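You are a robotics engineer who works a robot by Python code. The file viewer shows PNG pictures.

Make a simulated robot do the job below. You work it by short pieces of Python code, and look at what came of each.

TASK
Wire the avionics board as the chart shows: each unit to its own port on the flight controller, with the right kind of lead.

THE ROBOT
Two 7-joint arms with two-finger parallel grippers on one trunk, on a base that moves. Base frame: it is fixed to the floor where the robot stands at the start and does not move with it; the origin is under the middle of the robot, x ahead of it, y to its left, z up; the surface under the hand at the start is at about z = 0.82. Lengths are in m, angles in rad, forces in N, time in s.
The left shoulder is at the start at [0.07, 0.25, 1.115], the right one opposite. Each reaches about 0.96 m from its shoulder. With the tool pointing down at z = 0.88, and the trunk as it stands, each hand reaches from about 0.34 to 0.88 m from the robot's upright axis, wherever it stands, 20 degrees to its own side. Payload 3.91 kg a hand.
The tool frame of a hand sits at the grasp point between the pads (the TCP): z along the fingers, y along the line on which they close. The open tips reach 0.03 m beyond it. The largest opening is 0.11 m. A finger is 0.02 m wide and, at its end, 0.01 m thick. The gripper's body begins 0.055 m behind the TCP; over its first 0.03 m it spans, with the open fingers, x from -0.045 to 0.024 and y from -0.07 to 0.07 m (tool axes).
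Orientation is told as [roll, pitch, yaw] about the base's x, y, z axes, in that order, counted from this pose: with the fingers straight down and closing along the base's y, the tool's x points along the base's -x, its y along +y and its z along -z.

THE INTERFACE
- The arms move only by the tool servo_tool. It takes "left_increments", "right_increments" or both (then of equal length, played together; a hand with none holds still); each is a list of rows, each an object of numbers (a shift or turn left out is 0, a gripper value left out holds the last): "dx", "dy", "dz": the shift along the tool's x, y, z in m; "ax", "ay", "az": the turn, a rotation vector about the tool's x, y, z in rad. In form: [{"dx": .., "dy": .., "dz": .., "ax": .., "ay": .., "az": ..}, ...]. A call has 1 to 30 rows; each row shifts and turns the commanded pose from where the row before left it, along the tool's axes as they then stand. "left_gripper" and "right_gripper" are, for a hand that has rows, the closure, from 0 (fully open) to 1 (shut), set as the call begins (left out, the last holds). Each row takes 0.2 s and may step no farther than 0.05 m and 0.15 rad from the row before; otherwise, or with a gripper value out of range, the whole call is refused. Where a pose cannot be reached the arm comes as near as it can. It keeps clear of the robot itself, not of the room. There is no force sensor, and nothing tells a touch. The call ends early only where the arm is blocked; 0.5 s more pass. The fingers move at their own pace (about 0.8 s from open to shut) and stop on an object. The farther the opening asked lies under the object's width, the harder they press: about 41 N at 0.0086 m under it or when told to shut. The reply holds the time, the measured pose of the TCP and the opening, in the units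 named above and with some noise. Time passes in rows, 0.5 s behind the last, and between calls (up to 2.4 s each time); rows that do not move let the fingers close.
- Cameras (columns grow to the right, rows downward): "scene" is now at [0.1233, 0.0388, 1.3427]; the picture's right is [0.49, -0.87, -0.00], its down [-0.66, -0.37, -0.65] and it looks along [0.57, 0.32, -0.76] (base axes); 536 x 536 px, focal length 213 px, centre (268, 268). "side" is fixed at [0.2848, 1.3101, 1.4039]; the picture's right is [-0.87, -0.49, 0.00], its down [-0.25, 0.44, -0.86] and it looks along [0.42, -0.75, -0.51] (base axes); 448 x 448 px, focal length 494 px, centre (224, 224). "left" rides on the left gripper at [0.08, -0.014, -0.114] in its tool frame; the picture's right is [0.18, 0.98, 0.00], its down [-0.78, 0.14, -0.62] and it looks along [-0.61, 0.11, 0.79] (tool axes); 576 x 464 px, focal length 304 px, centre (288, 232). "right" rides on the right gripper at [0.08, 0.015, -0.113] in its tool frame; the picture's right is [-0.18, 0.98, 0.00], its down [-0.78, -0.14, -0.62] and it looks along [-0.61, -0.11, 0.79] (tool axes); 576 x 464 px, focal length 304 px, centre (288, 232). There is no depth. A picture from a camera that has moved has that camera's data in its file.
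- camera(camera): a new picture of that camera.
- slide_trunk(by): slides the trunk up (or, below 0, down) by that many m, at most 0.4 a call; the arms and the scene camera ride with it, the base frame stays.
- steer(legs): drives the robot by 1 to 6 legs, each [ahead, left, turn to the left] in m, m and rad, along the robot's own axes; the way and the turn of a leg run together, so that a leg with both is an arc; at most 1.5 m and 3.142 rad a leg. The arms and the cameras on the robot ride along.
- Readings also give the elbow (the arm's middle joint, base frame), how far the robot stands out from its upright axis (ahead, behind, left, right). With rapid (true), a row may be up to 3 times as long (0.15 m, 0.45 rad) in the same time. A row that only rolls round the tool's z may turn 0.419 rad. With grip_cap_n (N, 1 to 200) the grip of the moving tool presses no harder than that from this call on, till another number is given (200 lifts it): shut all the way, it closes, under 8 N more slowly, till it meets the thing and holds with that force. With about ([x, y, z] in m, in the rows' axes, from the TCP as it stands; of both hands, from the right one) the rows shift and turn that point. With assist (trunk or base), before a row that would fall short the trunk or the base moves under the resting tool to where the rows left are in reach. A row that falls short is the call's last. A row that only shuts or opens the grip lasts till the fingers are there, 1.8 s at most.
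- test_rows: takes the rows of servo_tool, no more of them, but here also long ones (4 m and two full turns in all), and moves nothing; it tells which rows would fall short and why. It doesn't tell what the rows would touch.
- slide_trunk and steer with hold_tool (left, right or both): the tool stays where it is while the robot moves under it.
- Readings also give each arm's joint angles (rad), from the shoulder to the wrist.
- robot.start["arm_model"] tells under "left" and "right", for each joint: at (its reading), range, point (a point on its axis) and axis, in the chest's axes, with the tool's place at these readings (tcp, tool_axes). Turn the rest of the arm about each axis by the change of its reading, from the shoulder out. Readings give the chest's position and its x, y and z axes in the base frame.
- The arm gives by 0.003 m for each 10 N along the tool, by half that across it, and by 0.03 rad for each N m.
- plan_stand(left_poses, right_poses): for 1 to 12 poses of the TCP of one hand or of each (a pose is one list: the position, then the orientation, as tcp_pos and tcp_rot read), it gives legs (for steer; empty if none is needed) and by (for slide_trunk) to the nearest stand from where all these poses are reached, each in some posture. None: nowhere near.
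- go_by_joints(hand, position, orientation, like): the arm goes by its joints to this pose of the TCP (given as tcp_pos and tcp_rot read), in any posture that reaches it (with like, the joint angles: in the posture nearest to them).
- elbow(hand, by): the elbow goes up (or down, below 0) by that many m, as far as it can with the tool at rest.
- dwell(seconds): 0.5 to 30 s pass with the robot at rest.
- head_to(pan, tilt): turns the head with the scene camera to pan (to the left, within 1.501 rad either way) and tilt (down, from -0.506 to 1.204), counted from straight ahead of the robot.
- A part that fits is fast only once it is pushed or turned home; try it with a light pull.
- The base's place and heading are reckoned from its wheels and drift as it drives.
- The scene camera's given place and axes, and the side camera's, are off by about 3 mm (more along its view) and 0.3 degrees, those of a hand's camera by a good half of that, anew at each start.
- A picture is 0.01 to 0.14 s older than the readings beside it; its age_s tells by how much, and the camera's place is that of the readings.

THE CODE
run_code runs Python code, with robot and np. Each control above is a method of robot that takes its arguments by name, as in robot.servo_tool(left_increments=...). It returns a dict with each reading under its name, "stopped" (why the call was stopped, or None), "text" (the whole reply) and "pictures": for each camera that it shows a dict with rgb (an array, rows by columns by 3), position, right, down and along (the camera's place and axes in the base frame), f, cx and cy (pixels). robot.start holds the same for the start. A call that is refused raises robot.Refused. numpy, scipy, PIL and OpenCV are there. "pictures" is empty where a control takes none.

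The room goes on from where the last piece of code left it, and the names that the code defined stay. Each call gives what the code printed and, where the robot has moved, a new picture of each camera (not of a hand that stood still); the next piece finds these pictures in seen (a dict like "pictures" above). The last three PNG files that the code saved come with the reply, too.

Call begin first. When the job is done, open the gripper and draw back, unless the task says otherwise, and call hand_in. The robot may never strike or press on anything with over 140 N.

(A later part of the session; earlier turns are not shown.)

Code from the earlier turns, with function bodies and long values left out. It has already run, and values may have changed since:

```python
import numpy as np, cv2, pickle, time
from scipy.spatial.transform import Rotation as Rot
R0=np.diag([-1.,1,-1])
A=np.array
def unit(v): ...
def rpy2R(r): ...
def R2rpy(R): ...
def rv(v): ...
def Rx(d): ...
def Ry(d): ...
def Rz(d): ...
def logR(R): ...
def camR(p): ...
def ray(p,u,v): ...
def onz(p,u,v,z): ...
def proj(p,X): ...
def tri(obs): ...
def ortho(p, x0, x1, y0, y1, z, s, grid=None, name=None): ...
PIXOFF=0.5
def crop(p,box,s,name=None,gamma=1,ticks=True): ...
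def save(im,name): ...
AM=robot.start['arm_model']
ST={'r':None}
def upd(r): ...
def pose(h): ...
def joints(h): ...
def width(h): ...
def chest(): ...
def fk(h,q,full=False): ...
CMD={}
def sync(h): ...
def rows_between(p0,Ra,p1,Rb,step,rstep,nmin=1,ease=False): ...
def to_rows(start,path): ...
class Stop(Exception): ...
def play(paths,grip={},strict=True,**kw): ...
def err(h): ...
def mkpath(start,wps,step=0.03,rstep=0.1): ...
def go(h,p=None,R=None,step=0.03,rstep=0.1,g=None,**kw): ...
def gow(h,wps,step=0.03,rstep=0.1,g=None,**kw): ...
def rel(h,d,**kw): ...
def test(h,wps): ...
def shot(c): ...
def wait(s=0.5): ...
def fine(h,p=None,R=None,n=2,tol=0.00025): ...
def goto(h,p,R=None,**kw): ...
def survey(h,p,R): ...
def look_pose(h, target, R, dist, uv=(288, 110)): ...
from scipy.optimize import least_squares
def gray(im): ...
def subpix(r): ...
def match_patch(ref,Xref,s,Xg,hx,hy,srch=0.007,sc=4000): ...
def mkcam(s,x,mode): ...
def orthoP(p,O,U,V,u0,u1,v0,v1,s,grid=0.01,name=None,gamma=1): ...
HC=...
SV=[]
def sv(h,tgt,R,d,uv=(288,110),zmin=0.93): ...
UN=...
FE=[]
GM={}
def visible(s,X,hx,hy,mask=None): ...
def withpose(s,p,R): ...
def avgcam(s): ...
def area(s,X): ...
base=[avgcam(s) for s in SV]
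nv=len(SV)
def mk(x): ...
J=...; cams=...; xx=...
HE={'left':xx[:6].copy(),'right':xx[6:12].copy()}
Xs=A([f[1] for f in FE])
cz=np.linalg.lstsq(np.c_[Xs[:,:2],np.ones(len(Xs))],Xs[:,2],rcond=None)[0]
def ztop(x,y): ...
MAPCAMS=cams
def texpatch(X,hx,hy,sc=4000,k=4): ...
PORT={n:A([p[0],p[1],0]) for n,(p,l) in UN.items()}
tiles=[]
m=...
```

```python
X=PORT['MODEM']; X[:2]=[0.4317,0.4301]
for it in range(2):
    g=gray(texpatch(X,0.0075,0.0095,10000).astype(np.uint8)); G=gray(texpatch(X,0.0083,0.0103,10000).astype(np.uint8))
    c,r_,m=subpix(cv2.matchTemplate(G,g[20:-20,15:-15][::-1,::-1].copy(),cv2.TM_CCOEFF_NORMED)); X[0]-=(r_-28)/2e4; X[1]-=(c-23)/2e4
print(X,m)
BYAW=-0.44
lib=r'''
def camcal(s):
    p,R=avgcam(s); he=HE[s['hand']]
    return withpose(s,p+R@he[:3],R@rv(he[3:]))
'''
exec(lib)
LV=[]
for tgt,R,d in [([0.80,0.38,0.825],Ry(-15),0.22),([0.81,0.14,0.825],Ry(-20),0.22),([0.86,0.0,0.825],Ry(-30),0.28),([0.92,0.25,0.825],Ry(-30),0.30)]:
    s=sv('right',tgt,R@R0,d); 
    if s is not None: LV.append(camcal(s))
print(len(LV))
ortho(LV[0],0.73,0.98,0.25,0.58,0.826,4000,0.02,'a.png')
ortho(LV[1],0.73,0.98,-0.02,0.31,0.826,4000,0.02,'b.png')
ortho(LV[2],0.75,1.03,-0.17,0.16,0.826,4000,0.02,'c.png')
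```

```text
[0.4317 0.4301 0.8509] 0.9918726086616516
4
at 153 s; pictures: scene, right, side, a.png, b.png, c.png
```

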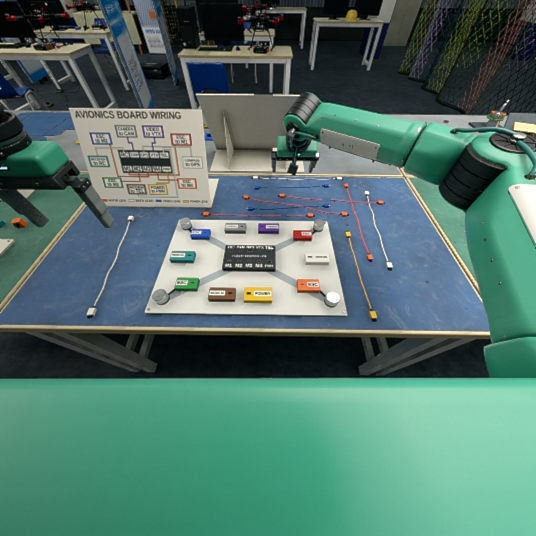

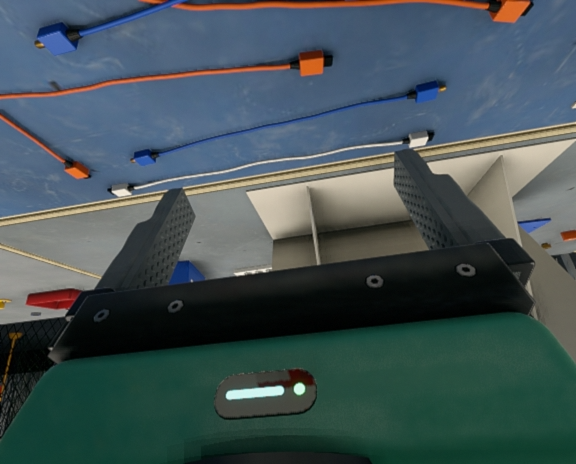

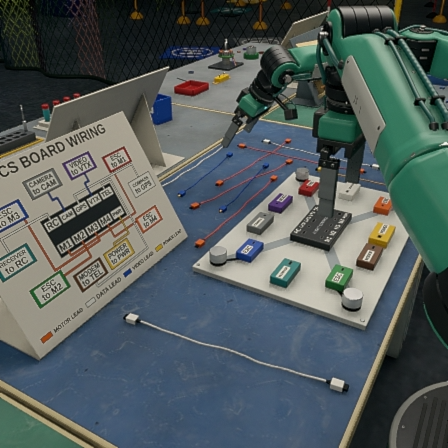

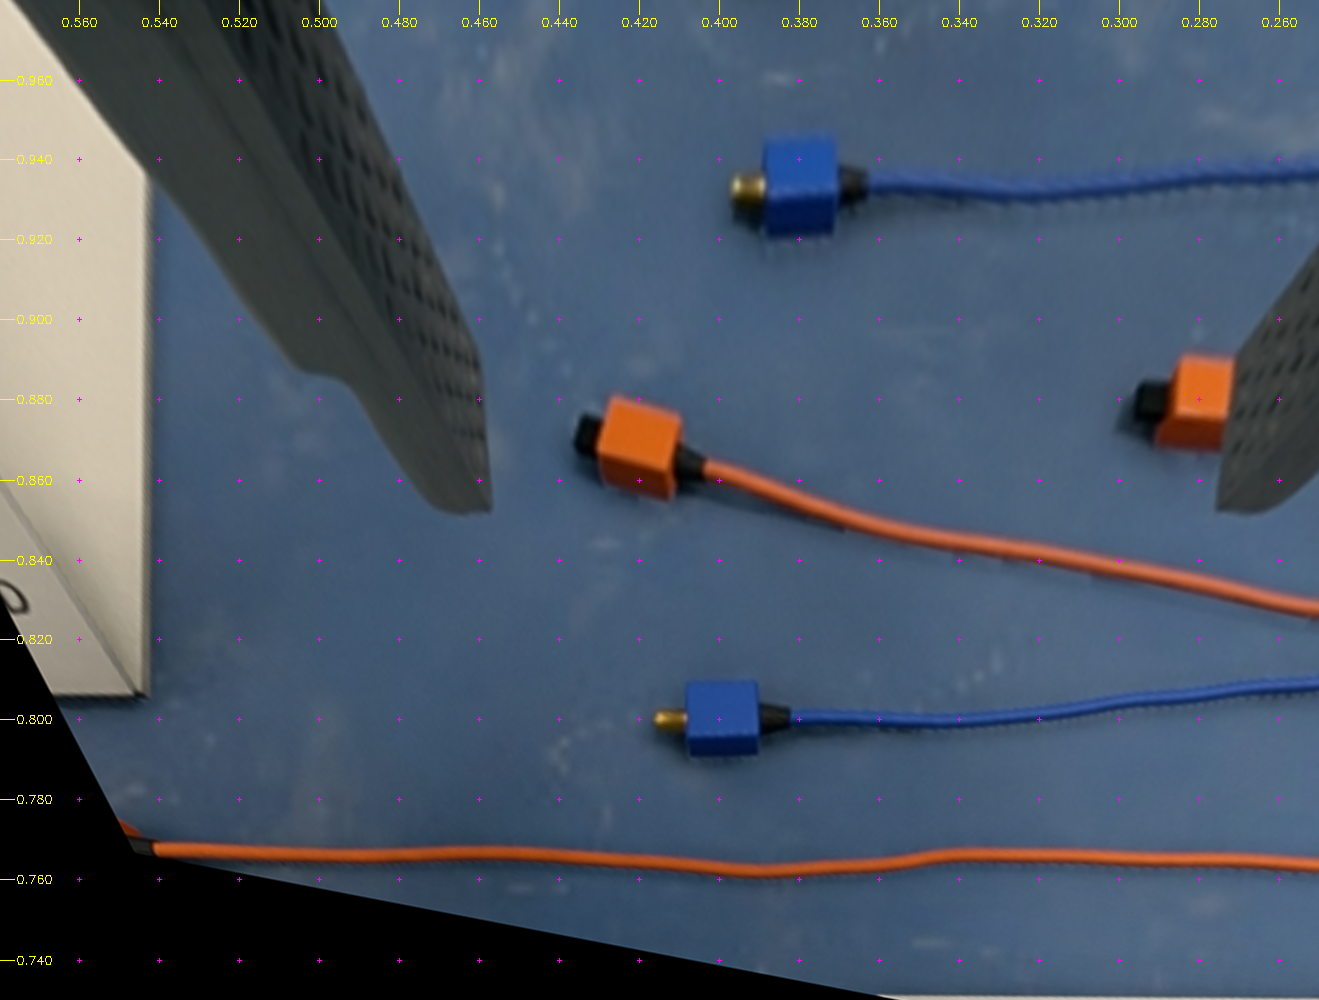

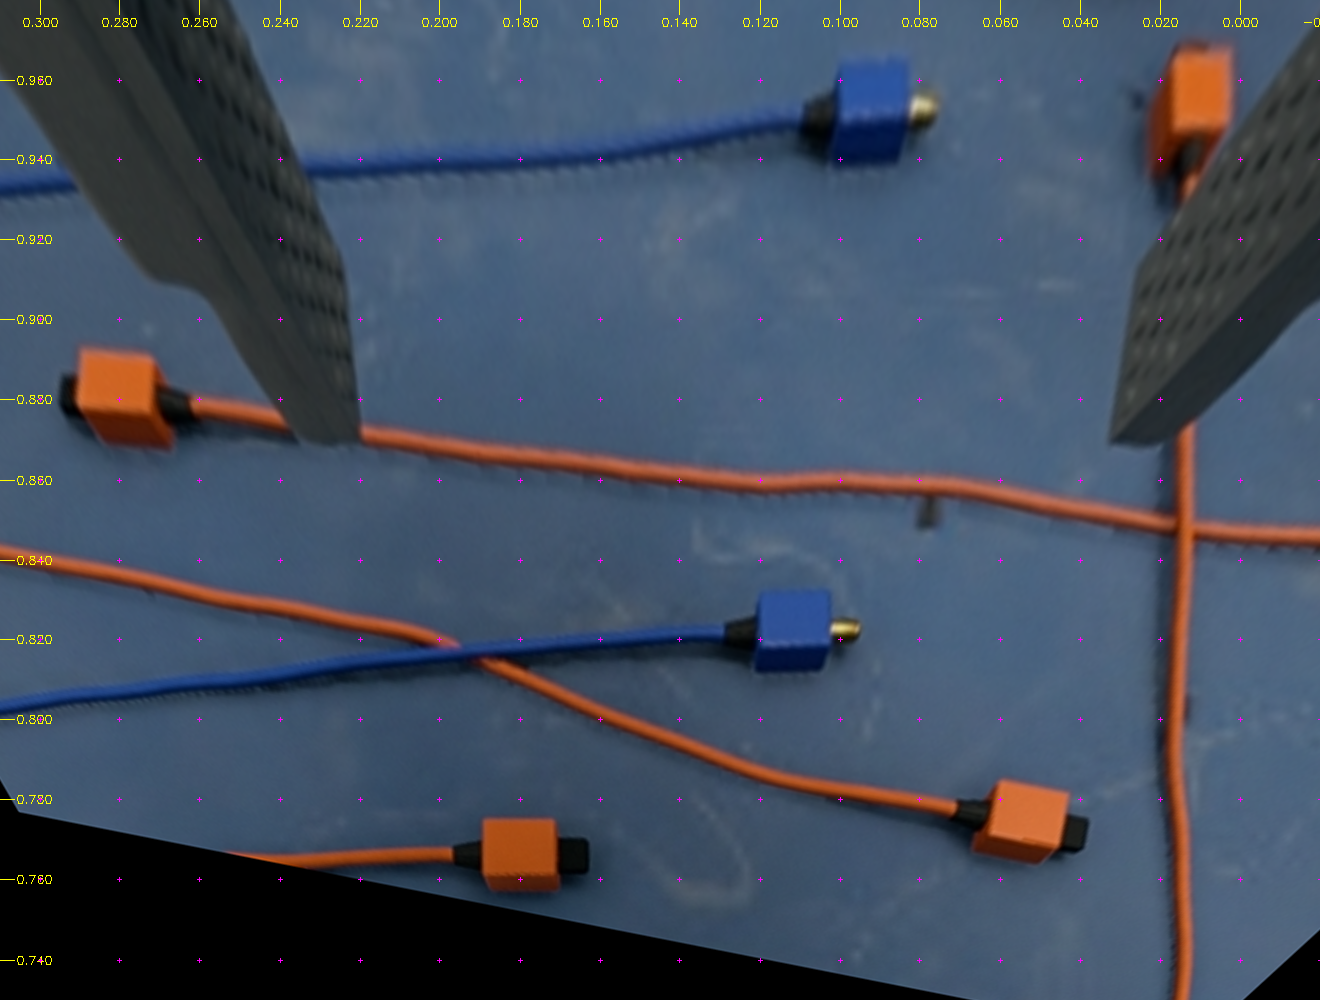

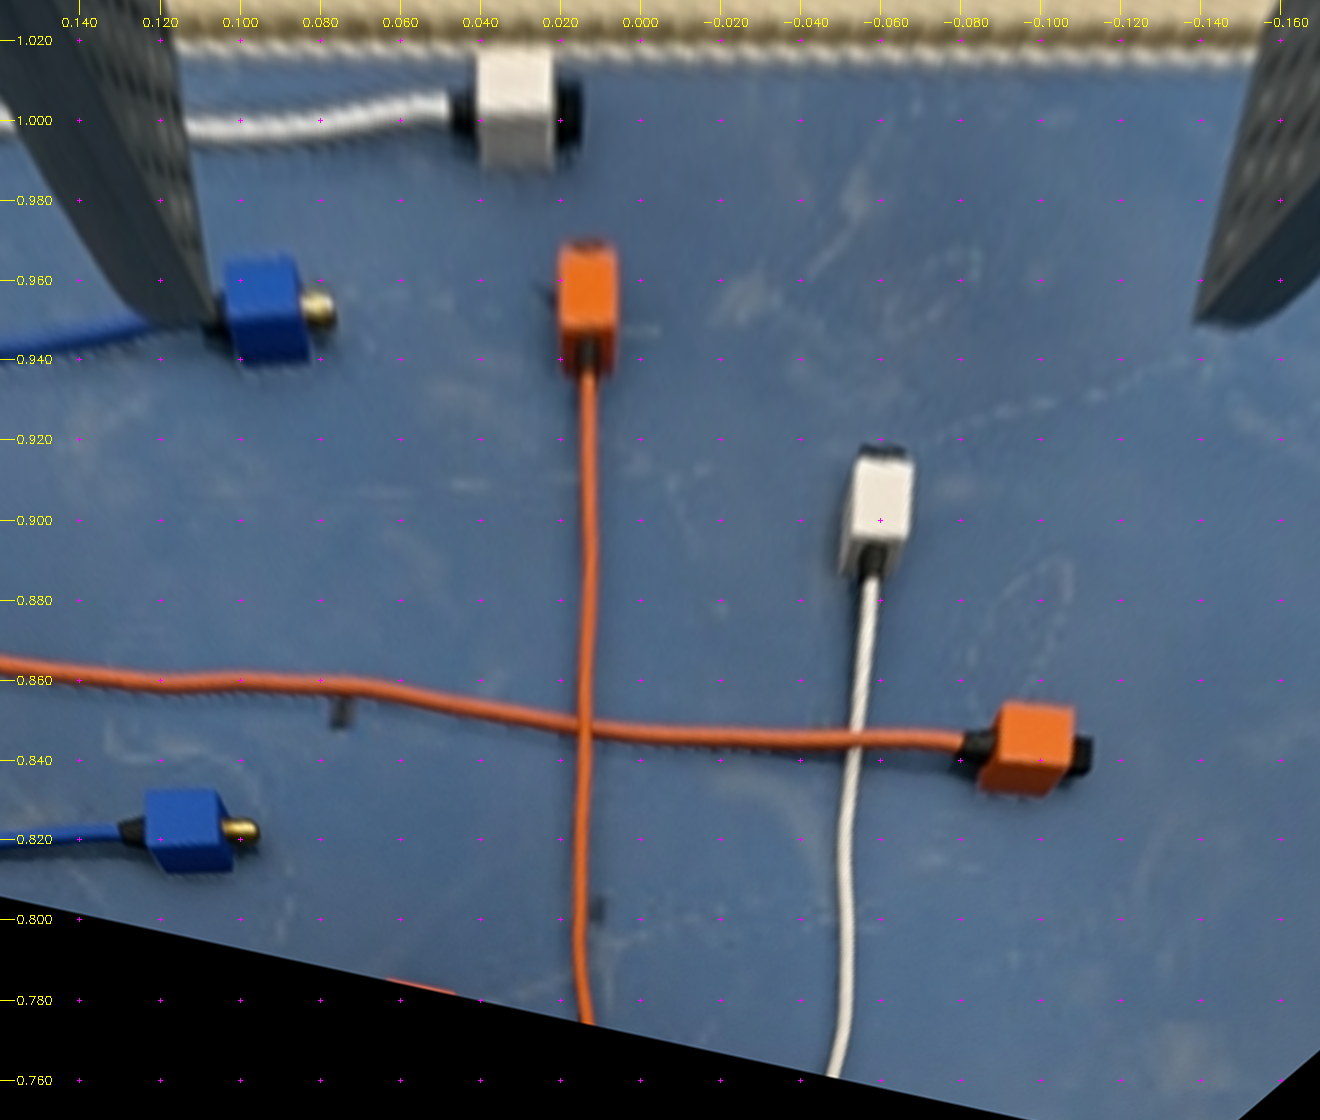

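```python
lib=r'''
from scipy.ndimage import map_coordinates, gaussian_filter
DIM={'body':A([0.010,0.014,0.018]),'motor':A([0.0035,0.008,0.007]),'data':A([0.004,0.011,0.007]),'power':A([0.006,0.010,0.007]),'video':A([0.0046,0.0046,0.007])}
def box_edges(lo,hi):
    E=[]
    for ax in range(3):
        o=[k for k in range(3) if k!=ax]
        for s0 in(0,1):
            for s1 in(0,1):
                a=np.zeros(3); a[o[0]]=(lo,hi)[s0][o[0]]; a[o[1]]=(lo,hi)[s1][o[1]]; b=a.copy(); a[ax]=lo[ax]; b[ax]=hi[ax]
                n0=np.zeros(3); n0[o[0]]=2*s0-1; n1=np.zeros(3); n1[o[1]]=2*s1-1
                E.append((a,b,n0,n1))
    return E
def plug_boxes(kind,dim=None):
    D=DIM if dim is None else dim; b=D['body']; n=D[kind]
    return [(A([-b[0]/2,-b[1]/2,-b[2]]),A([b[0]/2,b[1]/2,0])),(A([-n[0]/2,-n[1]/2,0]),A([n[0]/2,n[1]/2,n[2]]))]
def hit_box(o,X,lo,hi):
    d=X-o; d=np.where(abs(d)<1e-12,1e-12,d); t0=(lo-o)/d; t1=(hi-o)/d
    tn=np.minimum(t0,t1).max(-1); tf=np.maximum(t0,t1).min(-1)
    return (tn<tf)&(tn<1-1e-3)&(tf>0)
def finger_boxes(w,m=0.0006):
    B=[]
    for sg in(-1,1):
        for z0,z1,t in((0.0,0.0305,0.0105),(-0.056,0.002,0.0145)):
            ys=sorted([sg*(w/2+0.0004),sg*(w/2+t+m)]); B.append((A([-0.01-m,ys[0],z0]),A([0.01+m,ys[1],z1+m])))
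    B.append((A([-0.03,-0.07,-0.11]),A([0.025,0.07,-0.055])))
    return B
def tool_of(c):
    h=c['hand']; he=HE[h]; R=camR(c)@rv(-he[3:]); p=c['position']-R@he[:3]; Rt=R@HC[h][1].T
    return p-Rt@HC[h][0],Rt
BEV=0.0002
def model_pts(kind,c,P_,R_,occ=(),dim=None,zmin=None,sp=0.001):
    # returns samples (box index, edge index, t) of edges seen from camera c
    o=R_.T@(c['position']-P_); Bs=plug_boxes(kind,dim); out=[]
    for bi,(lo,hi) in enumerate(Bs):
        for ei,(a,b,n0,n1) in enumerate(box_edges(lo,hi)):
            v=unit(o-(a+b)/2); f0,f1=v@n0,v@n1
            if max(f0,f1)<0.02: continue
            sil=min(f0,f1)<0.02
            if bi==1 and kind=='video': continue
            if not sil and (bi==1 or min(f0,f1)<0.3): continue
            if bi==1 and a[2]==0 and b[2]==0: continue
            L=np.linalg.norm(b-a); n=max(1,int((L-0.002)/sp)+1); ts=(L/2+(np.arange(n)-(n-1)/2)*sp)/L
            X=a+ts[:,None]*(b-a); ok=np.ones(n,bool)
            for bj,(l2,h2) in enumerate(Bs):
                if bj!=bi: ok&=~hit_box(o,X,l2-0.0005*(bj==1),h2+0.0005*(bj==1))
            ok&=~hit_box(o,X,A([-.003,-.003,-0.026]),A([.003,.003,Bs[0][0][2]-0.0002]))
            W=P_+X@R_.T
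            if zmin is not None: ok&=W[:,2]>zmin
            for (pt,Rt,w) in occ:
                oo=Rt.T@(c['position']-pt); XX=(W-pt)@Rt
                for l2,h2 in finger_boxes(w): ok&=~hit_box(oo,XX,l2,h2)
            for t in ts[ok]: out.append((bi,ei,t,1.0 if sil else 0.5))
    if kind=='video':
        n=(DIM if dim is None else dim)[kind]; side=unit(np.cross([0,0,1],o))
        for sg in(-1,1):
            for z in np.arange(0.0015,n[2]-0.001,sp):
                X=(sg*side*n[0]/2+[0,0,z])[None]; ok=~hit_box(o,X,Bs[0][0]-0.0004,Bs[0][1]+0.0004); W=P_+X@R_.T
                if zmin is not None: ok&=W[:,2]>zmin
                for (pt,Rt,w) in occ:
                    for l2,h2 in finger_boxes(w): ok&=~hit_box(Rt.T@(c['position']-pt),(W-pt)@Rt,l2,h2)
                if ok[0]: out.append((2,sg*side,z,0.5))
    return out
def pts3(kind,S_,dim=None):
    Es=[box_edges(*b) for b in plug_boxes(kind,dim)]; X=[];T=[]
    for bi,ei,t,w in S_:
        if bi==2: X.append(ei*(DIM if dim is None else dim)[kind][0]/2+[0,0,t]); T.append([0,0,1.]); continue
        a,b,n0,n1=Es[bi][ei]; X.append(a+t*(b-a)-BEV*(n0+n1)); T.append(unit(b-a))
    return A(X).reshape(-1,3),A(T).reshape(-1,3)
def fimg(c):
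    if 'fim' not in c: c['fim']=np.stack([gaussian_filter(np.sqrt(c['rgb'][...,k].astype(np.float32)+4),0.5) for k in range(3)])
    return c['fim']
def find_edges(c,uv,nn,rng):
    ds=np.arange(-rng-0.5,rng+0.51,0.25); q=uv[:,None,:]+ds[None,:,None]*nn[:,None,:]-PIXOFF; tt=np.stack([-nn[:,1],nn[:,0]],1)[:,None,:]
    F=fimg(c)
    pr=sum(np.stack([map_coordinates(F[k],[(q+e*tt)[...,1],(q+e*tt)[...,0]],order=1,mode='nearest') for k in range(3)],-1) for e in(-.7,0,.7))/3
    g=np.linalg.norm(pr[:,4:]-pr[:,:-4],axis=-1); d2=ds[2:-2]
    sc=g*np.exp(-0.5*(d2/(rng*0.9))**2); k=sc.argmax(1); out=np.zeros(len(uv)); st=np.zeros(len(uv))
    for i,kk in enumerate(k):
        while 0<kk<len(d2)-1 and max(g[i,kk-1],g[i,kk+1])>g[i,kk]: kk+=1 if g[i,kk+1]>g[i,kk-1] else -1
        if 0<kk<len(d2)-1:
            a,b,cc=g[i,kk-1:kk+2]; out[i]=d2[kk]+0.25*0.5*(a-cc)/min(a-2*b+cc,-1e-9); st[i]=b
    return out,st
def fit_plug(kind,views,P0,R0_,sig,rngs=(4,3,2,1.5,1.5),freedim=False,zmin=None,Pprior=None):
    # views: list of (cam, occluders); sig: prior sigma in plug axes (3 m, 3 rad)
    x=np.zeros(12 if freedim else 6); sig=np.r_[sig,[0.001]*6][:len(x)]
    def unpack(x):
        D=DIM
        if freedim: D=dict(DIM); D['body']=DIM['body']+x[6:9]; D[kind]=DIM[kind]+x[9:12]
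        return P0+R0_@x[:3],R0_@rv(x[3:6]),D
    for rng in rngs:
        P_,R_,D=unpack(x); M=[]
        for c,occ in views:
            S_=model_pts(kind,c,P_,R_,occ,D,zmin)
            if not S_: continue
            X,T=pts3(kind,S_,D); uv=proj(c,P_+X@R_.T); t=proj(c,P_+(X+T*1e-4)@R_.T)-uv; t/=np.linalg.norm(t,axis=1)[:,None]; nn=np.stack([-t[:,1],t[:,0]],1)
            d,st=find_edges(c,uv,nn,rng); w=A([s[3] for s in S_])*np.clip((st-0.25)/1.2,0,1)*((uv>3).all(1)&(uv[:,0]<c['rgb'].shape[1]-3))
            M.append((c,S_,uv+d[:,None]*nn,nn,w,X))
        def res(x):
            P_,R_,D=unpack(x)
            return [((proj(c,P_+(pts3(kind,S_,D)[0] if freedim else X)@R_.T)-q)*nn).sum(1) for c,S_,q,nn,w,X in M]
        for k in range(4):
            r0=np.concatenate(res(x)); w=np.concatenate([m[4] for m in M]); w=w/np.sqrt(1+(r0/(0.25*rng))**2)/0.5
            Jm=np.stack([(np.concatenate(res(x+e*1e-5))-r0)/1e-5 for e in np.eye(len(x))],1)
            Hs=(Jm*w[:,None]**2).T@Jm+np.diag(1/sig**2); x=x-np.linalg.solve(Hs,(Jm*w[:,None]**2).T@r0+x/sig**2)
    P_,R_,D=unpack(x); rr=res(x)
    return dict(P=P_,R=R_,D=D,x=x,sd=np.sqrt(np.diag(np.linalg.inv(Hs))),rms=[round(float(np.sqrt((r*r*m[4]).sum()/(m[4].sum()+1e-9))),2) for r,m in zip(rr,M)],n=[int((m[4]>0.1).sum()) for m in M],M=M,kind=kind)
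def overlay(c,kind,P_,R_,occ=(),half=32,s=9,D=None,extra=(),zmin=None,gamma=0.7,ctr=None):
    u,v=proj(c,P_+R_@A([0,0,-0.004]) if ctr is None else ctr); u=int(u);v=int(v); box=(u-half,v-half,u+half,v+half)
    im=crop(c,box,s,None,gamma,False).copy()
    X,T=pts3(kind,model_pts(kind,c,P_,R_,occ,D,zmin),D)
    for q in (proj(c,P_+X@R_.T) if len(X) else []): cv2.circle(im,(int((q[0]-box[0])*s),int((q[1]-box[1])*s)),2,(0,255,0),-1)
    for W,col in extra:
        q=np.int32((proj(c,W)-box[:2])*s); cv2.polylines(im,[q],True,col,1)
    # turn so that world up (or +x) is up
    up=proj(c,P_+A([0.002,0,0.01]))-proj(c,P_); k=int(np.round(np.arctan2(up[0],-up[1])/(np.pi/2)))%4
    return np.rot90(im,k).copy()
def flatR(yaw):
    a=A([np.cos(np.radians(yaw)),np.sin(np.radians(yaw)),0]); u=A([0,0,1.]); return np.stack([u,np.cross(a,u),a],1)
def own(c): return [tool_of(c)+(c['w'],)]
'''
open('lib4.py','w').write(lib); exec(lib)
tiles=[]
for kind,P0,yaw,vs in [('video',[0.8225,0.103,0.826],-88,[1,2,3]),('motor',[0.766,0.171,0.826],-90,[1]),('motor',[0.879,0.288,0.826],86,[1,3]),('video',[0.933,0.389,0.826],90,[0,3])]:
    vw=[(LV[i],own(LV[i])) for i in vs]
    f=fit_plug(kind,vw,A(P0),flatR(yaw),[.003,.003,.003,.01,.01,.1][:3]+[.1,.01,.01],freedim=True)
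    print(kind,f['P'],f['D']['body'],f['D'][kind],f['rms'],f['n'],f['sd']*1000)
    tiles+=[overlay(c,kind,f['P'],f['R'],o,D=f['D'],half=24,s=7) for c,o in vw]
save(np.vstack([np.hstack(tiles[i:i+4]) for i in (0,4)]),'a.png')
```

```text
video [0.8223 0.1036 0.8258] [0.0094 0.0136 0.0175] [0.0033 0.0046 0.007 ] [0.5, 0.37, 0.42] [83, 102, 99] [0.1262 0.107  0.0767 9.1552 8.4138 8.3927 0.1699 0.134  0.1192 0.4864 1.     1.    ]
motor [0.7659 0.1706 0.8261] [0.0096 0.0142 0.018 ] [0.0036 0.0078 0.0079] [0.27] [99] [2.5039 1.2201 0.3135 7.2551 9.4047 9.4712 0.3544 0.2432 0.2695 0.8772 0.4513 0.1912]
motor [0.8808 0.2877 0.8256] [0.0088 0.0144 0.0183] [0.0025 0.0084 0.0071] [0.41, 0.33] [115, 101] [0.1998 0.1927 0.1191 9.9016 8.3667 9.0254 0.1996 0.1945 0.1565 0.5243 0.5049 0.1936]
video [0.9344 0.3888 0.8243] [0.0089 0.0139 0.0179] [0.0045 0.0046 0.007 ] [0.35, 0.23] [80, 80] [ 0.3197  0.3792  0.1878 17.8199  9.4379  9.6798  0.2482  0.3477  0.2     0.657   1.      1.    ]
at 153 s; pictures: a.png
```

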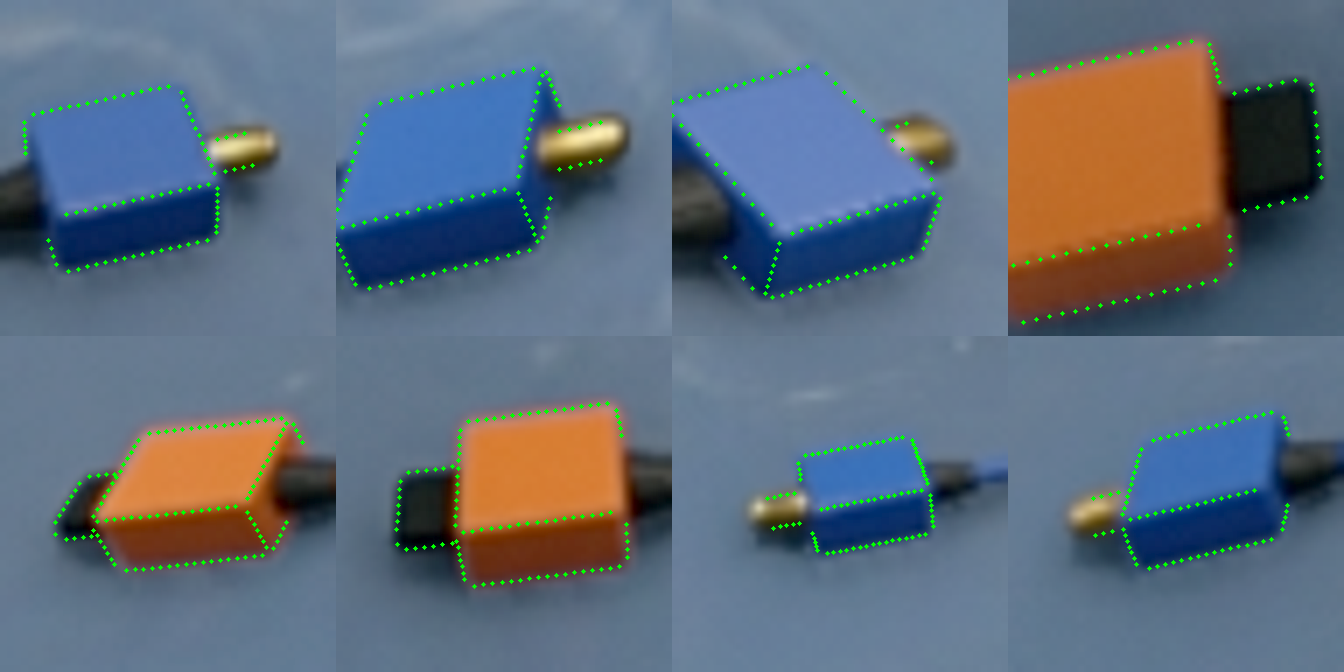

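```python
DIM['body']=A([0.0093,0.014,0.018]); DIM['motor']=A([0.0033,0.008,0.0075]); DIM['video']=A([0.0042,0.0042,0.0075]); DIM['data']=A([0.004,0.011,0.0075]); DIM['power']=A([0.006,0.010,0.0075])
ZT=0.8207
TEMPL=[]
for n,X,hx,hy in FE:
    TEMPL.append(dict(n=n,X=X.copy(),hx=hx,hy=hy,T=gray(texpatch(X,hx+0.003,hy+0.003,4000,3).astype(np.uint8)),port=False))
lib=r'''
WOFF={'d':np.zeros(3),'yaw':0.0}   # map = Rz(yaw)*(reading-C0)+C0+d
C0=A([0.556,0.386,0.85])
def r2m(p,R=None):
    Q=Rz(WOFF['yaw']); q=Q@(A(p)-C0)+C0+WOFF['d']; return q if R is None else (q,Q@R)
def m2r(p,R=None):
    Q=Rz(-WOFF['yaw']); q=Q@(A(p)-C0-WOFF['d'])+C0; return q if R is None else (q,Q@R)
def camcal(s):
    p,R=avgcam(s); he=HE[s['hand']]
    return withpose(s,*r2m(p+R@he[:3],R@rv(he[3:])))
def free_view(c,W,occ):
    uv=proj(c,W); H_,W_=c['rgb'].shape[:2]
    if ((W-c['position'])@c['along']<0.03).any() or (uv<2).any() or (uv[:,0]>W_-3).any() or (uv[:,1]>H_-3).any(): return False
    for pt,Rt,w in occ:
        for lo,hi in finger_boxes(w):
            if hit_box(Rt.T@(c['position']-pt),(W-pt)@Rt,lo,hi).any(): return False
    return True
def localize(c,occ=None,sig=(0.0007,0.0015),srchs=(0.005,0.002),thr=0.8,verbose=False):
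    occ=own(c) if occ is None else occ; p0,R0_=c['position'],camR(c); x=np.zeros(6); cur=c; ob=[]
    for srch in srchs:
        ob=[]
        for t in TEMPL:
            X,hx,hy=t['X'],t['hx'],t['hy']
            if not free_view(cur,X+A([[a*hx,b*hy,0] for a in(-1,0,1) for b in(-1,-.5,0,.5,1)]),occ): continue
            uv=proj(cur,[X,X-[0.00025,0,0],X-[0,0.00025,0]]); Jm=np.stack([uv[2]-uv[0],uv[1]-uv[0]],1); Ji=np.linalg.inv(Jm)
            Cv=Ji@Ji.T*0.62**2; e,V=np.linalg.eigh(Cv)
            if np.sqrt(e[1])>11: continue
            Cv=V@np.diag(np.maximum(e-1.3**2,0.1))@V.T; k=np.mgrid[-12:13,-12:13][::-1].reshape(2,-1).T
            K=np.exp(-.5*((k@np.linalg.inv(Cv))*k).sum(1)).reshape(25,25); K/=K.sum()
            T=cv2.filter2D(t['T'],-1,K.astype(np.float32))[12:-12,12:-12]
            I=gray(ortho(cur,X[0]-hx-srch,X[0]+hx+srch+1e-7,X[1]-hy-srch,X[1]+hy+srch+1e-7,X[2],4000))
            rr=cv2.matchTemplate(I,T,cv2.TM_CCOEFF_NORMED); cc,r_,m=subpix(rr)
            if m>thr and 0.5<cc<rr.shape[1]-1.5 and 0.5<r_<rr.shape[0]-1.5:
                ob.append((X,proj(cur,A([X[0]+srch-r_/4000,X[1]+srch-cc/4000,X[2]])),m,t['n']))
        if not ob: d=dict(c); d['loc']=(0,0,np.zeros(3),[]); return d
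        Xo=A([o[0] for o in ob]); U=A([o[1] for o in ob]); sg=A([0.07+2.5*(1-o[2]) for o in ob])
        def mkc(x): return withpose(c,p0+x[:3],rv(x[3:])@R0_)
        w=np.ones(len(ob)); sp=A([sig[0]]*3+[sig[1]]*3)
        for k in range(6):
            r0=(proj(mkc(x),Xo)-U); 
            if k>0: w=1/np.sqrt(1+(np.linalg.norm(r0,axis=1)/(sg*(2.5 if k>2 else 8)))**2)
            ww=np.repeat(w/sg,2); Jm=np.stack([((proj(mkc(x+e*1e-6),Xo)-U)-r0).ravel()/1e-6 for e in np.eye(6)],1)*ww[:,None]
            Hs=Jm.T@Jm+np.diag(1/sp**2); x=x-np.linalg.solve(Hs,Jm.T@(r0.ravel()*ww)+x/sp**2)
        cur=mkc(x)
    r0=np.linalg.norm(proj(cur,Xo)-U,axis=1); cur['cov']=np.linalg.inv(Hs)
    cur['loc']=(len(ob),round(float(np.median(r0)),2),np.round(x*1000,2),sorted(set(o[3] for o in ob)))
    if verbose:
        for o,r_ in zip(ob,r0): print(o[3],round(o[2],3),round(r_,2))
    return cur
PHI=35.
def grasp_in_plug(phi=None,ab=0.0135,clear=0.001):
    phi=PHI if phi is None else phi; Rpt=Ry(-phi)
    corner=A([-DIM['body'][0]/2+clear,0,-ab]); return corner-Rpt@A([-0.01,0,0.03]),Rpt
def tool_for(P_,R_,G): return P_+R_@G[0],R_@G[1]
def portR(flip=False): return Rz(BYAW+(180 if flip else 0))@R0
def ik(h,p,R,q0,it=60,wq=None):
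    c,Rc=chest(); p=Rc.T@(A(p)-c); R=Rc.T@R; q=A(q0,float).copy(); rg=A(AM[h]['range'])
    for i in range(it):
        P_,Rt,pts,axs=fk(h,q,True); e=np.r_[p-P_,0.3*logR(R@Rt.T)]
        if np.linalg.norm(e)<2e-4: return q
        Jm=np.r_[np.cross(axs,P_-pts).T,0.3*axs.T]; dq=Jm.T@np.linalg.solve(Jm@Jm.T+1e-4*np.eye(6),e)
        dq*=min(1,0.4/np.abs(dq).max()); q=np.clip(q+dq,rg[:,0]+0.02,rg[:,1]-0.02)
    return None
def ik_all(h,p,R,n=40,seed=0):
    rg=A(AM[h]['range']); rs=np.random.RandomState(seed); out=[]; c,Rc=chest()
    for i in range(n):
        q0=rs.uniform(rg[:,0],rg[:,1]); q0[:4]=A([1.7,0.8,-1.5,1.6])+rs.randn(4)*0.4
        q=ik(h,p,R,q0)
        if q is None: continue
        el=c+Rc@fk(h,q,True)[2][3]; out.append((float(np.minimum(q-rg[:,0],rg[:,1]-q).min()),q,el))
    return sorted(out,key=lambda o:-o[0])
'''
open('lib5.py','w').write(lib); exec(lib)
for i in (2,5,16,18):
    c=localize(camcal(SV[i])); print(c['loc'],(c['position']-MAPCAMS[i]['position'])*1000)
for c in LV[:2]: print(localize(c)['loc'])
G=grasp_in_plug(); print(G)
for nm,h,(P_,R_) in [('blueA+','right',(A([0.80,0.408,0.8254]),flatR(90))),('CAMERA','right',(PORT['CAMERA'],portR())),('CAM','right',(PORT['CAM'],portR())),('CAM','left',(PORT['CAM'],portR())),('blueA-','left',(A([0.82,0.20,0.8254]),flatR(-90))),('blueA-','right',(A([0.82,0.20,0.8254]),flatR(-90)))]:
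    p,R=tool_for(P_,R_,G); so=ik_all(h,p,R,25); print(nm,h,p,len(so))
    for o in so[:3]: print('   ',round(o[0],2),o[1],o[2])
```

```text
(4, 0.02, array([-0.17, -0.93,  0.02, -0.93,  0.13,  0.05]), ['CAMERA', 'blue']) [-0.0045  0.0648 -0.001 ]
(13, 0.01, array([ 0.25,  0.18,  0.69,  0.36, -0.31,  0.79]), ['FC']) [-0.0267  0.0272  0.0326]
(14, 0.01, array([-0.13,  0.27,  0.62, -0.33,  0.33,  0.92]), ['FC', 'blue']) [-0.0051  0.0477  0.0244]
(14, 0.01, array([ 0.05,  0.44, -0.25,  0.08,  0.17, -0.29]), ['FC', 'RECEIVER']) [ 0.0117  0.0009 -0.0056]
(0, 0, array([0., 0., 0.]), [])
(0, 0, array([0., 0., 0.]), [])
(array([ 0.0217,  0.    , -0.0323]), array([[ 0.8192, -0.    , -0.5736],
       [ 0.    ,  1.    , -0.    ],
       [ 0.5736,  0.    ,  0.8192]]))
blueA+ right [0.8    0.3757 0.8471] 21
    0.58 [ 1.3564  0.1757 -1.6133  0.7539 -0.6902  0.9635 -1.391 ] [0.4901 0.0325 1.0344]
    0.58 [ 1.3187  0.1754 -1.5088  0.754  -0.8068  0.9907 -1.3556] [0.4872 0.0326 1.0218]
    0.58 [ 1.2969  0.1738 -1.4481  0.755   2.2681 -1.0079  1.8052] [0.4853 0.0331 1.0146]
CAMERA right [0.6597 0.4186 0.8829] 18
    0.52 [ 1.455   0.1216 -1.6432  1.5879 -2.3009  1.4553 -1.5882] [0.4985 0.0541 1.0721]
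    0.51 [ 1.5304  0.1129 -1.7321  1.588  -2.2344  1.3929 -1.5353] [0.5011 0.0574 1.1004]
    0.49 [ 1.6427  0.0869 -1.865   1.5879 -2.1382  1.2921 -1.4622] [0.5014 0.0673 1.1427]
CAM right [0.5548 0.4153 0.883 ] 17
    0.48 [ 1.6758  0.083  -1.884   1.8774 -2.1617  1.4301 -1.208 ] [0.5005 0.0687 1.1555]
    0.47 [ 1.5596  0.1136 -1.7754  1.8774 -2.2398  1.5341 -1.2841] [0.5015 0.057  1.1112]
    0.46 [ 1.7438  0.0586 -1.9474  1.8774 -2.1179  1.3647 -1.1656] [0.4975 0.0781 1.1814]
CAM left [0.5548 0.4153 0.883 ] 17
    0.33 [ 1.9174  0.4187 -2.1876  2.1789  0.9066 -1.1594  1.968 ] [0.4509 0.7304 1.235 ]
    0.33 [ 1.3213  0.5843 -1.5494  2.1789  0.7225 -1.5924  1.5607] [0.4308 0.7864 1.0347]
    0.33 [ 1.9545  0.3938 -2.2282  2.1792 -2.2281  1.1236 -1.1428] [0.4498 0.7215 1.2487]
blueA- left [0.82   0.2323 0.8471] 21
    0.32 [ 1.3487 -0.0859 -1.5755  0.3641 -0.6814  1.0861 -1.4777] [0.4855 0.5286 1.032 ]
    0.31 [ 1.3398 -0.0864 -1.5264  0.3633  2.4069 -1.0926  1.6716] [0.4849 0.5284 1.0295]
    0.31 [ 1.3251 -0.0877 -1.444   0.3635 -0.8242  1.1037 -1.457 ] [0.4839 0.528  1.0255]
blueA- right [0.82   0.2323 0.8471] 0
at 153 s; pictures: none, as the robot has not moved
```

```python
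lib=r'''
def mpose(h): return r2m(*pose(h))
def mgo(h,p=None,R=None,**kw):
    pm,Rm=r2m(*CMD[h]); return go(h,*m2r(pm if p is None else p,Rm if R is None else R),**kw)
def mgow(h,wps,**kw):
    out=[]; pm,Rm=r2m(*CMD[h])
    for p,R in wps:
        pm=pm if p is None else A(p,float); Rm=Rm if R is None else R; out.append(m2r(pm,Rm))
    return gow(h,out,**kw)
def mtest(h,wps):
    out=[]; pm,Rm=r2m(*CMD[h])
    for p,R in wps:
        pm=pm if p is None else A(p,float); Rm=Rm if R is None else R; out.append(m2r(pm,Rm))
    return test(h,out)
def safe(h,wps,**kw):
    t=mtest(h,wps)
    if 'every row' not in t: raise Stop(t)
    return mgow(h,wps,**kw)
def cam(h): return camcal(shot(h))
def relocate(cs,srch=0.014):
    Ps=[];Qs=[]
    for c in cs:
        l=localize(c,sig=(0.006,0.012),srchs=(srch,0.004,0.002),thr=0.85); print(l['loc'])
        if l['loc'][0]<5: continue
        T=onz(l,288,100,0.85); dR=camR(l)@camR(c).T; T0=c['position']+dR.T@(T-l['position'])
        Ps.append((T0,T,logR(dR)[2]))
    yaw=np.mean([p[2] for p in Ps]); Q=Rz(np.degrees(yaw)); d=np.mean([T-(Q@(T0-C0)+C0) for T0,T,_ in Ps],0)
    WOFF['d']=Q@WOFF['d']+d; WOFF['yaw']+=np.degrees(yaw); print('WOFF',WOFF)
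def drive(x,y,hd=0.0):
    bx,by,bh=ST['r']['robot x, y, heading']; tx,ty,_=m2r([x,y,0.85]); d=Rz(-np.degrees(bh))@A([tx-bx,ty-by,0])
    r=upd(robot.steer(legs=[[float(d[0]),float(d[1]),float(hd-np.radians(WOFF['yaw'])-bh)]])); sync('left'); sync('right'); print(r['stopped'],r['robot x, y, heading'])
def state():
    for h in('left','right'):
        p,R=mpose(h); print(h,p,np.round(np.degrees(R2rpy(R))),'w',width(h),'q',joints(h),'el',r2m(ST['r'][h+'_elbow']))
    print('base',ST['r']['robot x, y, heading'],'chest z',ST['r']['chest position'][2],'clock',ST['r']['clock'])
'''
open('lib6.py','w').write(lib); exec(lib)
sync('right'); sync('left')
safe('right',[([0.47,0.22,1.03],Ry(5)@R0)])
safe('left',[([0.47,0.52,1.03],Ry(5)@R0)])
drive(0.12,0.31); wait(1)
relocate([cam('left'),cam('right')]); state()
```

```text
None [0.1223, 0.3098, 0.005]
(20, 0.02, array([-0.26, -0.11, -0.23,  0.38, -1.51,  1.66]), ['CAMERA', 'FC', 'RECEIVER', 'blue'])
(18, 0.04, array([-0.37,  0.69, -0.3 , -1.79,  1.05, -0.74]), ['CAMERA', 'COMPASS', 'FC', 'red'])
WOFF {'d': array([-0.0003,  0.0001, -0.0002]), 'yaw': np.float64(0.02624366640130203)}
left [0.5616 0.5003 1.0289] [ 0.  5. -0.] w 0.1102 q [ 1.77   0.85  -1.496  2.147  1.88  -1.707  1.321] el [0.4585 0.8485 1.1724]
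right [0.5543 0.1975 1.0272] [0. 5. 0.] w 0.1098 q [ 1.796  0.66  -1.527  2.114 -1.243  1.641 -1.667] el [ 0.5121 -0.1684  1.1926]
base [0.1222, 0.3099, 0.005] chest z 1.1174 clock 161.1
at 161 s; pictures: scene, right, left, side
```

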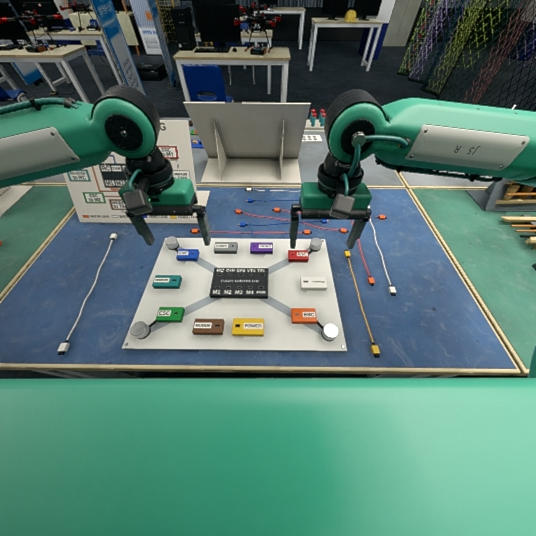

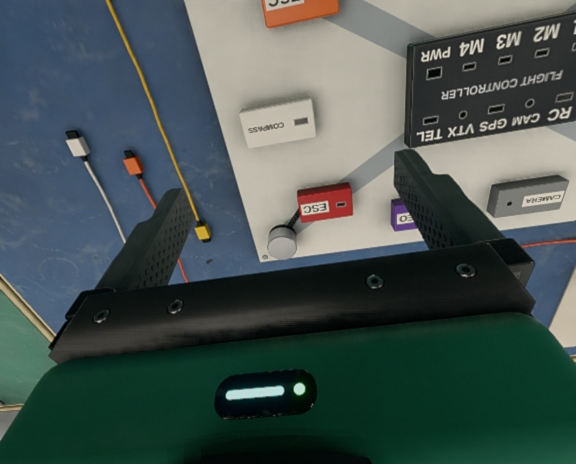

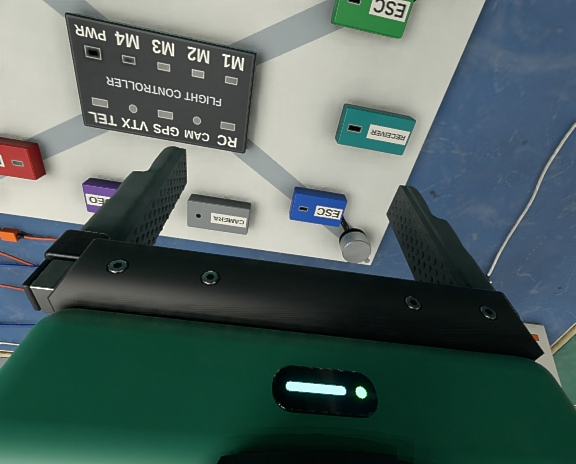

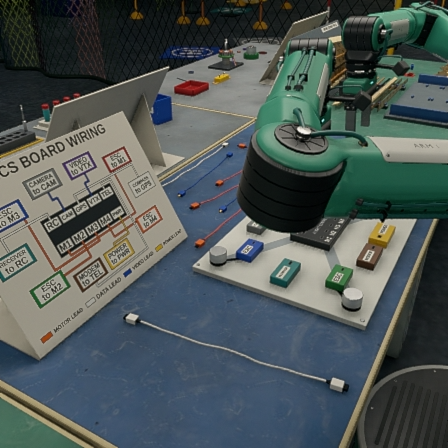

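```python
def gval(w): return 1-w/0.110
P1=A([0.800,0.408,0.8254]); R1=flatR(90)
p,R=tool_for(P1,R1,G)
safe('left',[([0.50,0.66,1.06],R0)])
safe('right',[([0.72,0.30,1.0],Rz(-60)@Ry(25)@R0),(p+[0,0,0.08],R)],g=gval(0.028))
safe('right',[(p+[0,0,0.025],R)]); fine('right'); wait(); state()
c=cam('right'); l=localize(c); print(l['loc'])
f=fit_plug('video',[(l,own(l))],P1,R1,[.0005,.004,.004,.1,.02,.02],rngs=(6,4,2,1.5)); print(f['P'],np.degrees(logR(f['R']@R1.T)),f['rms'],f['n'],f['sd']*1000)
def finger_lines(c,w=None):
    pt,Rt=tool_of(c); w=c['w'] if w is None else w; out=[]
    for sg in(-1,1):
        y0,y1=sg*w/2,sg*(w/2+0.0105)
        out.append((pt+A([[0.01,y0,0.0],[0.01,y0,0.03],[0.01,y1,0.03],[0.01,y1,0.0]])@Rt.T,(255,0,0)))
        out.append((pt+A([[-0.01,y0,0.0],[-0.01,y0,0.03],[0.01,y0,0.03],[0.01,y0,0.0]])@Rt.T,(255,255,0)))
    return out
save(overlay(l,'video',f['P'],f['R'],own(l),half=70,s=7,extra=finger_lines(l),gamma=0.55),'a.png')
```

```text
left [0.4997 0.6606 1.0613] [ 0. -0. -0.] w 0.1102 q [ 1.854  1.353 -1.422  2.307  1.904 -1.84   0.998] el [0.285  0.9476 1.148 ]
right [0.7986 0.3765 0.8722] [ -0.  55. -90.] w 0.0277 q [ 1.293  0.365 -1.466  1.285 -1.059  0.806 -0.993] el [ 0.5597 -0.062   1.0157]
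base [0.1222, 0.3099, 0.005] chest z 1.1156 clock 170.5
(4, 0.03, array([ 0.04, -0.3 ,  0.58,  1.67,  0.75,  1.13]), ['CAMERA', 'blue'])
[0.801  0.408  0.8253] [0.393  0.5308 3.1658] [0.52] [88] [ 0.4712  0.2034  0.2481 13.3281 17.2672 16.5267]
at 171 s; pictures: scene, right, left, side, a.png
```

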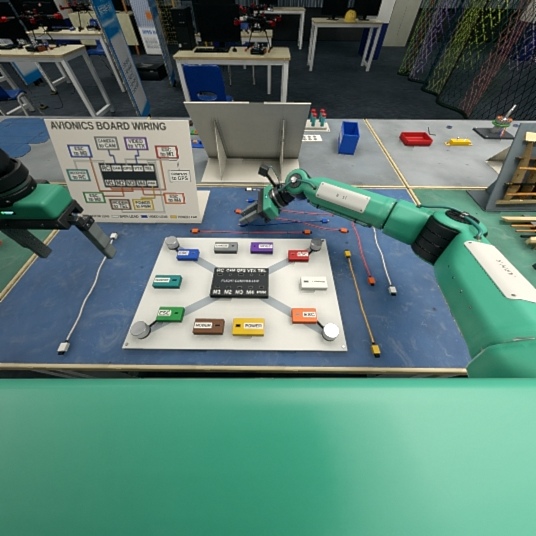

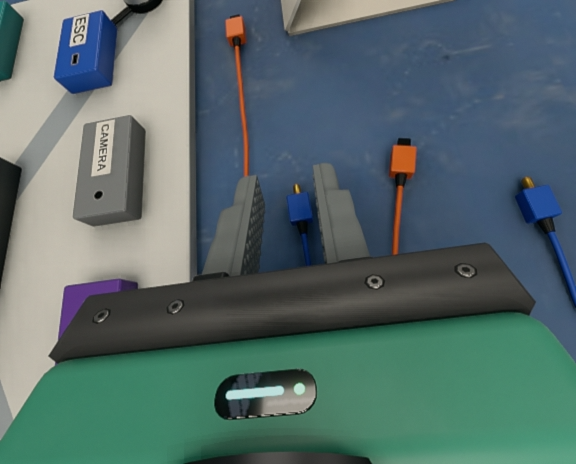

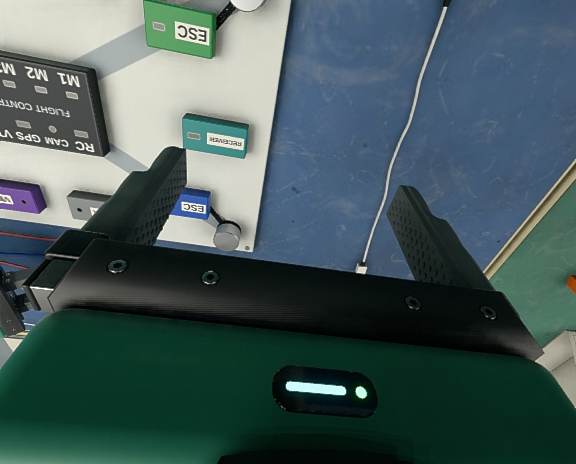

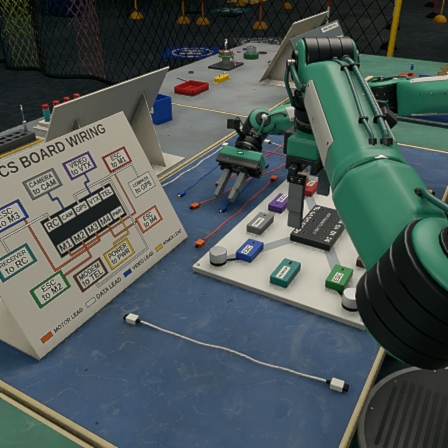

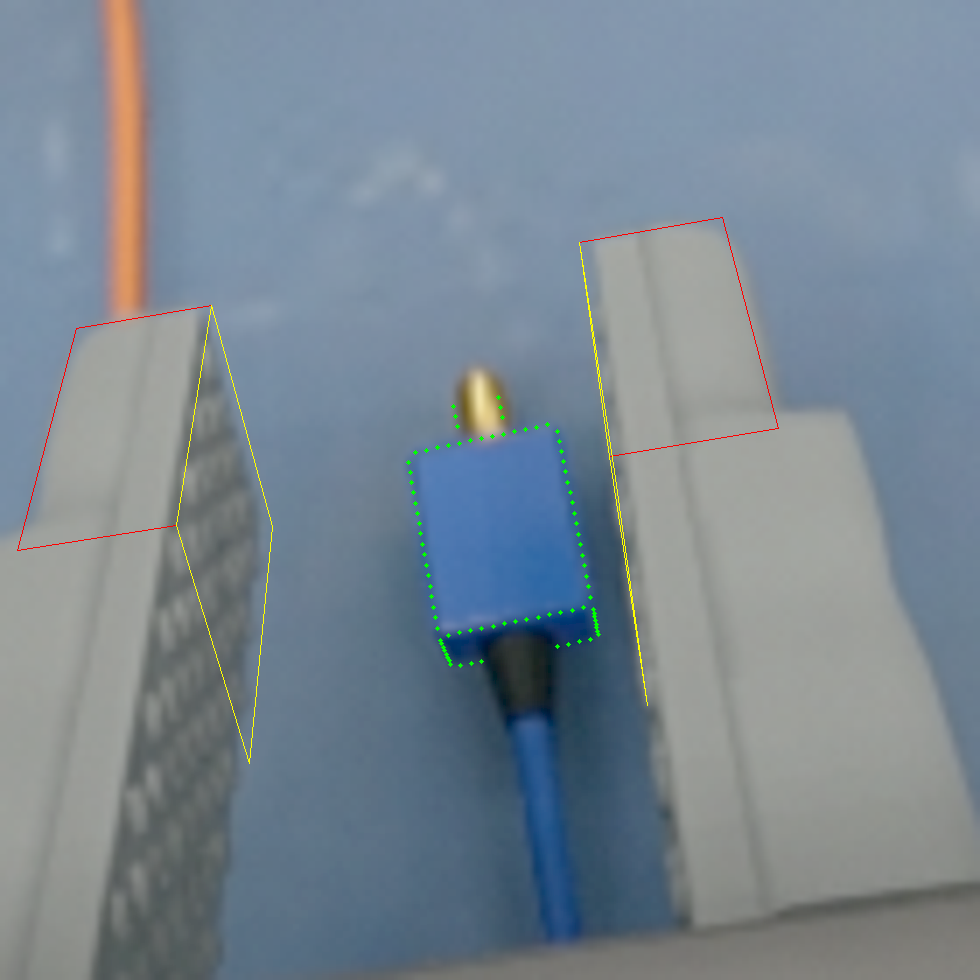

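```python
lib=r'''
def move_by_cam(h,l,pd,Rd,**kw):
    # l: camera (map frame) taken at the present pose; bring the true tool to pd,Rd
    pt,Rt=tool_of(l); pc,Rc=r2m(*CMD[h])
    return mgo(h,pc+(pd-pt),Rd@Rt.T@Rc,**kw)
def flatten(f):
    a=f['R'][:,2]; return f['P'].copy(),flatR(np.degrees(np.arctan2(a[1],a[0])))
def in_hand(l,P_,R_):
    pt,Rt=tool_of(l); return Rt.T@(P_-pt),Rt.T@R_
def from_hand(l,IH):
    pt,Rt=tool_of(l); return pt+Rt@IH[0],Rt@IH[1]
def ih2G(IH): return -IH[1].T@IH[0],IH[1].T
def show_ih(IH,G_=None):
    g=ih2G(IH); Gn=G if G_ is None else G_
    print('  tcp in plug (u,w,a) mm',np.round(g[0]*1000,2),'nominal',np.round(Gn[0]*1000,2),'turn deg',np.round(np.degrees(logR(g[1]@Gn[1].T)),2))
'''
exec(lib); open('lib7.py','w').write(lib)
P1=f['P']; R1=flatR(91.5)
p,R=tool_for(P1,R1,G); move_by_cam('right',l,p+[0,0,0.004],R,step=0.008); wait()
l=localize(cam('right')); print(l['loc'],(tool_of(l)[0]-p)*1000,err('right'))
f=fit_plug('video',[(l,own(l))],P1,R1,[.0003,.002,.002,.05,.01,.01],rngs=(3,2,1.5)); print(f['P'],np.degrees(logR(f['R']@R1.T)),f['rms'],f['n'])
t1=overlay(l,'video',f['P'],f['R'],own(l),half=45,s=7,gamma=0.55)
p,R=tool_for(f['P']*[1,1,0]+[0,0,0.8254],R1,G); move_by_cam('right',l,p,R,step=0.004); wait()
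l=localize(cam('right')); print(l['loc'],(tool_of(l)[0]-p)*1000,err('right'))
go('right',g=1.0); wait(1.0); print(width('right'))
l=localize(cam('right')); print(l['loc'],(tool_of(l)[0]-p)*1000,err('right'))
f=fit_plug('video',[(l,own(l))],f['P']*[1,1,0]+[0,0,0.8254],R1,[.0003,.002,.002,.02,.02,.01],rngs=(3,2,1.5)); print(f['P'],np.degrees(logR(f['R']@R1.T)),f['rms'],f['n'])
IH=in_hand(l,f['P'],f['R']); show_ih(IH)
save(np.hstack([t1,overlay(l,'video',f['P'],f['R'],own(l),half=45,s=7,gamma=0.55)]),'a.png')
```

```text
(2, 0.06, array([-0.18, -0.26,  0.21,  0.19,  0.24,  0.34]), ['CAMERA']) [-0.4491  0.3771  3.2906] (array([-1.69,  2.36,  0.09]), array([-0.7, -3.1, -3.3]))
[0.8003 0.408  0.8252] [0.1505 0.5885 2.7019] [0.59] [88]
(2, 0.05, array([-0.52, -0.25,  0.55,  0.42,  0.65,  0.57]), ['CAMERA']) [-0.0653  0.4194  0.4357] (array([-0.68,  1.74,  0.36]), array([-2.6,  1.6, -0.2]))
0.0126
(2, 0.04, array([-0.48, -0.19,  0.52,  0.39,  0.61,  0.48]), ['CAMERA']) [0.0841 0.2995 0.5021] (array([-0.58,  1.54,  0.46]), array([-2.7,  2.7,  1.4]))
[0.8003 0.4079 0.8254] [ 0.086  -0.0095 -0.1542] [0.37] [36]
  tcp in plug (u,w,a) mm [ 22.29   0.26 -31.91] nominal [ 21.75   0.   -32.34] turn deg [ 0.47 -0.06  0.43]
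at 175 s; pictures: scene, right, side, a.png
```

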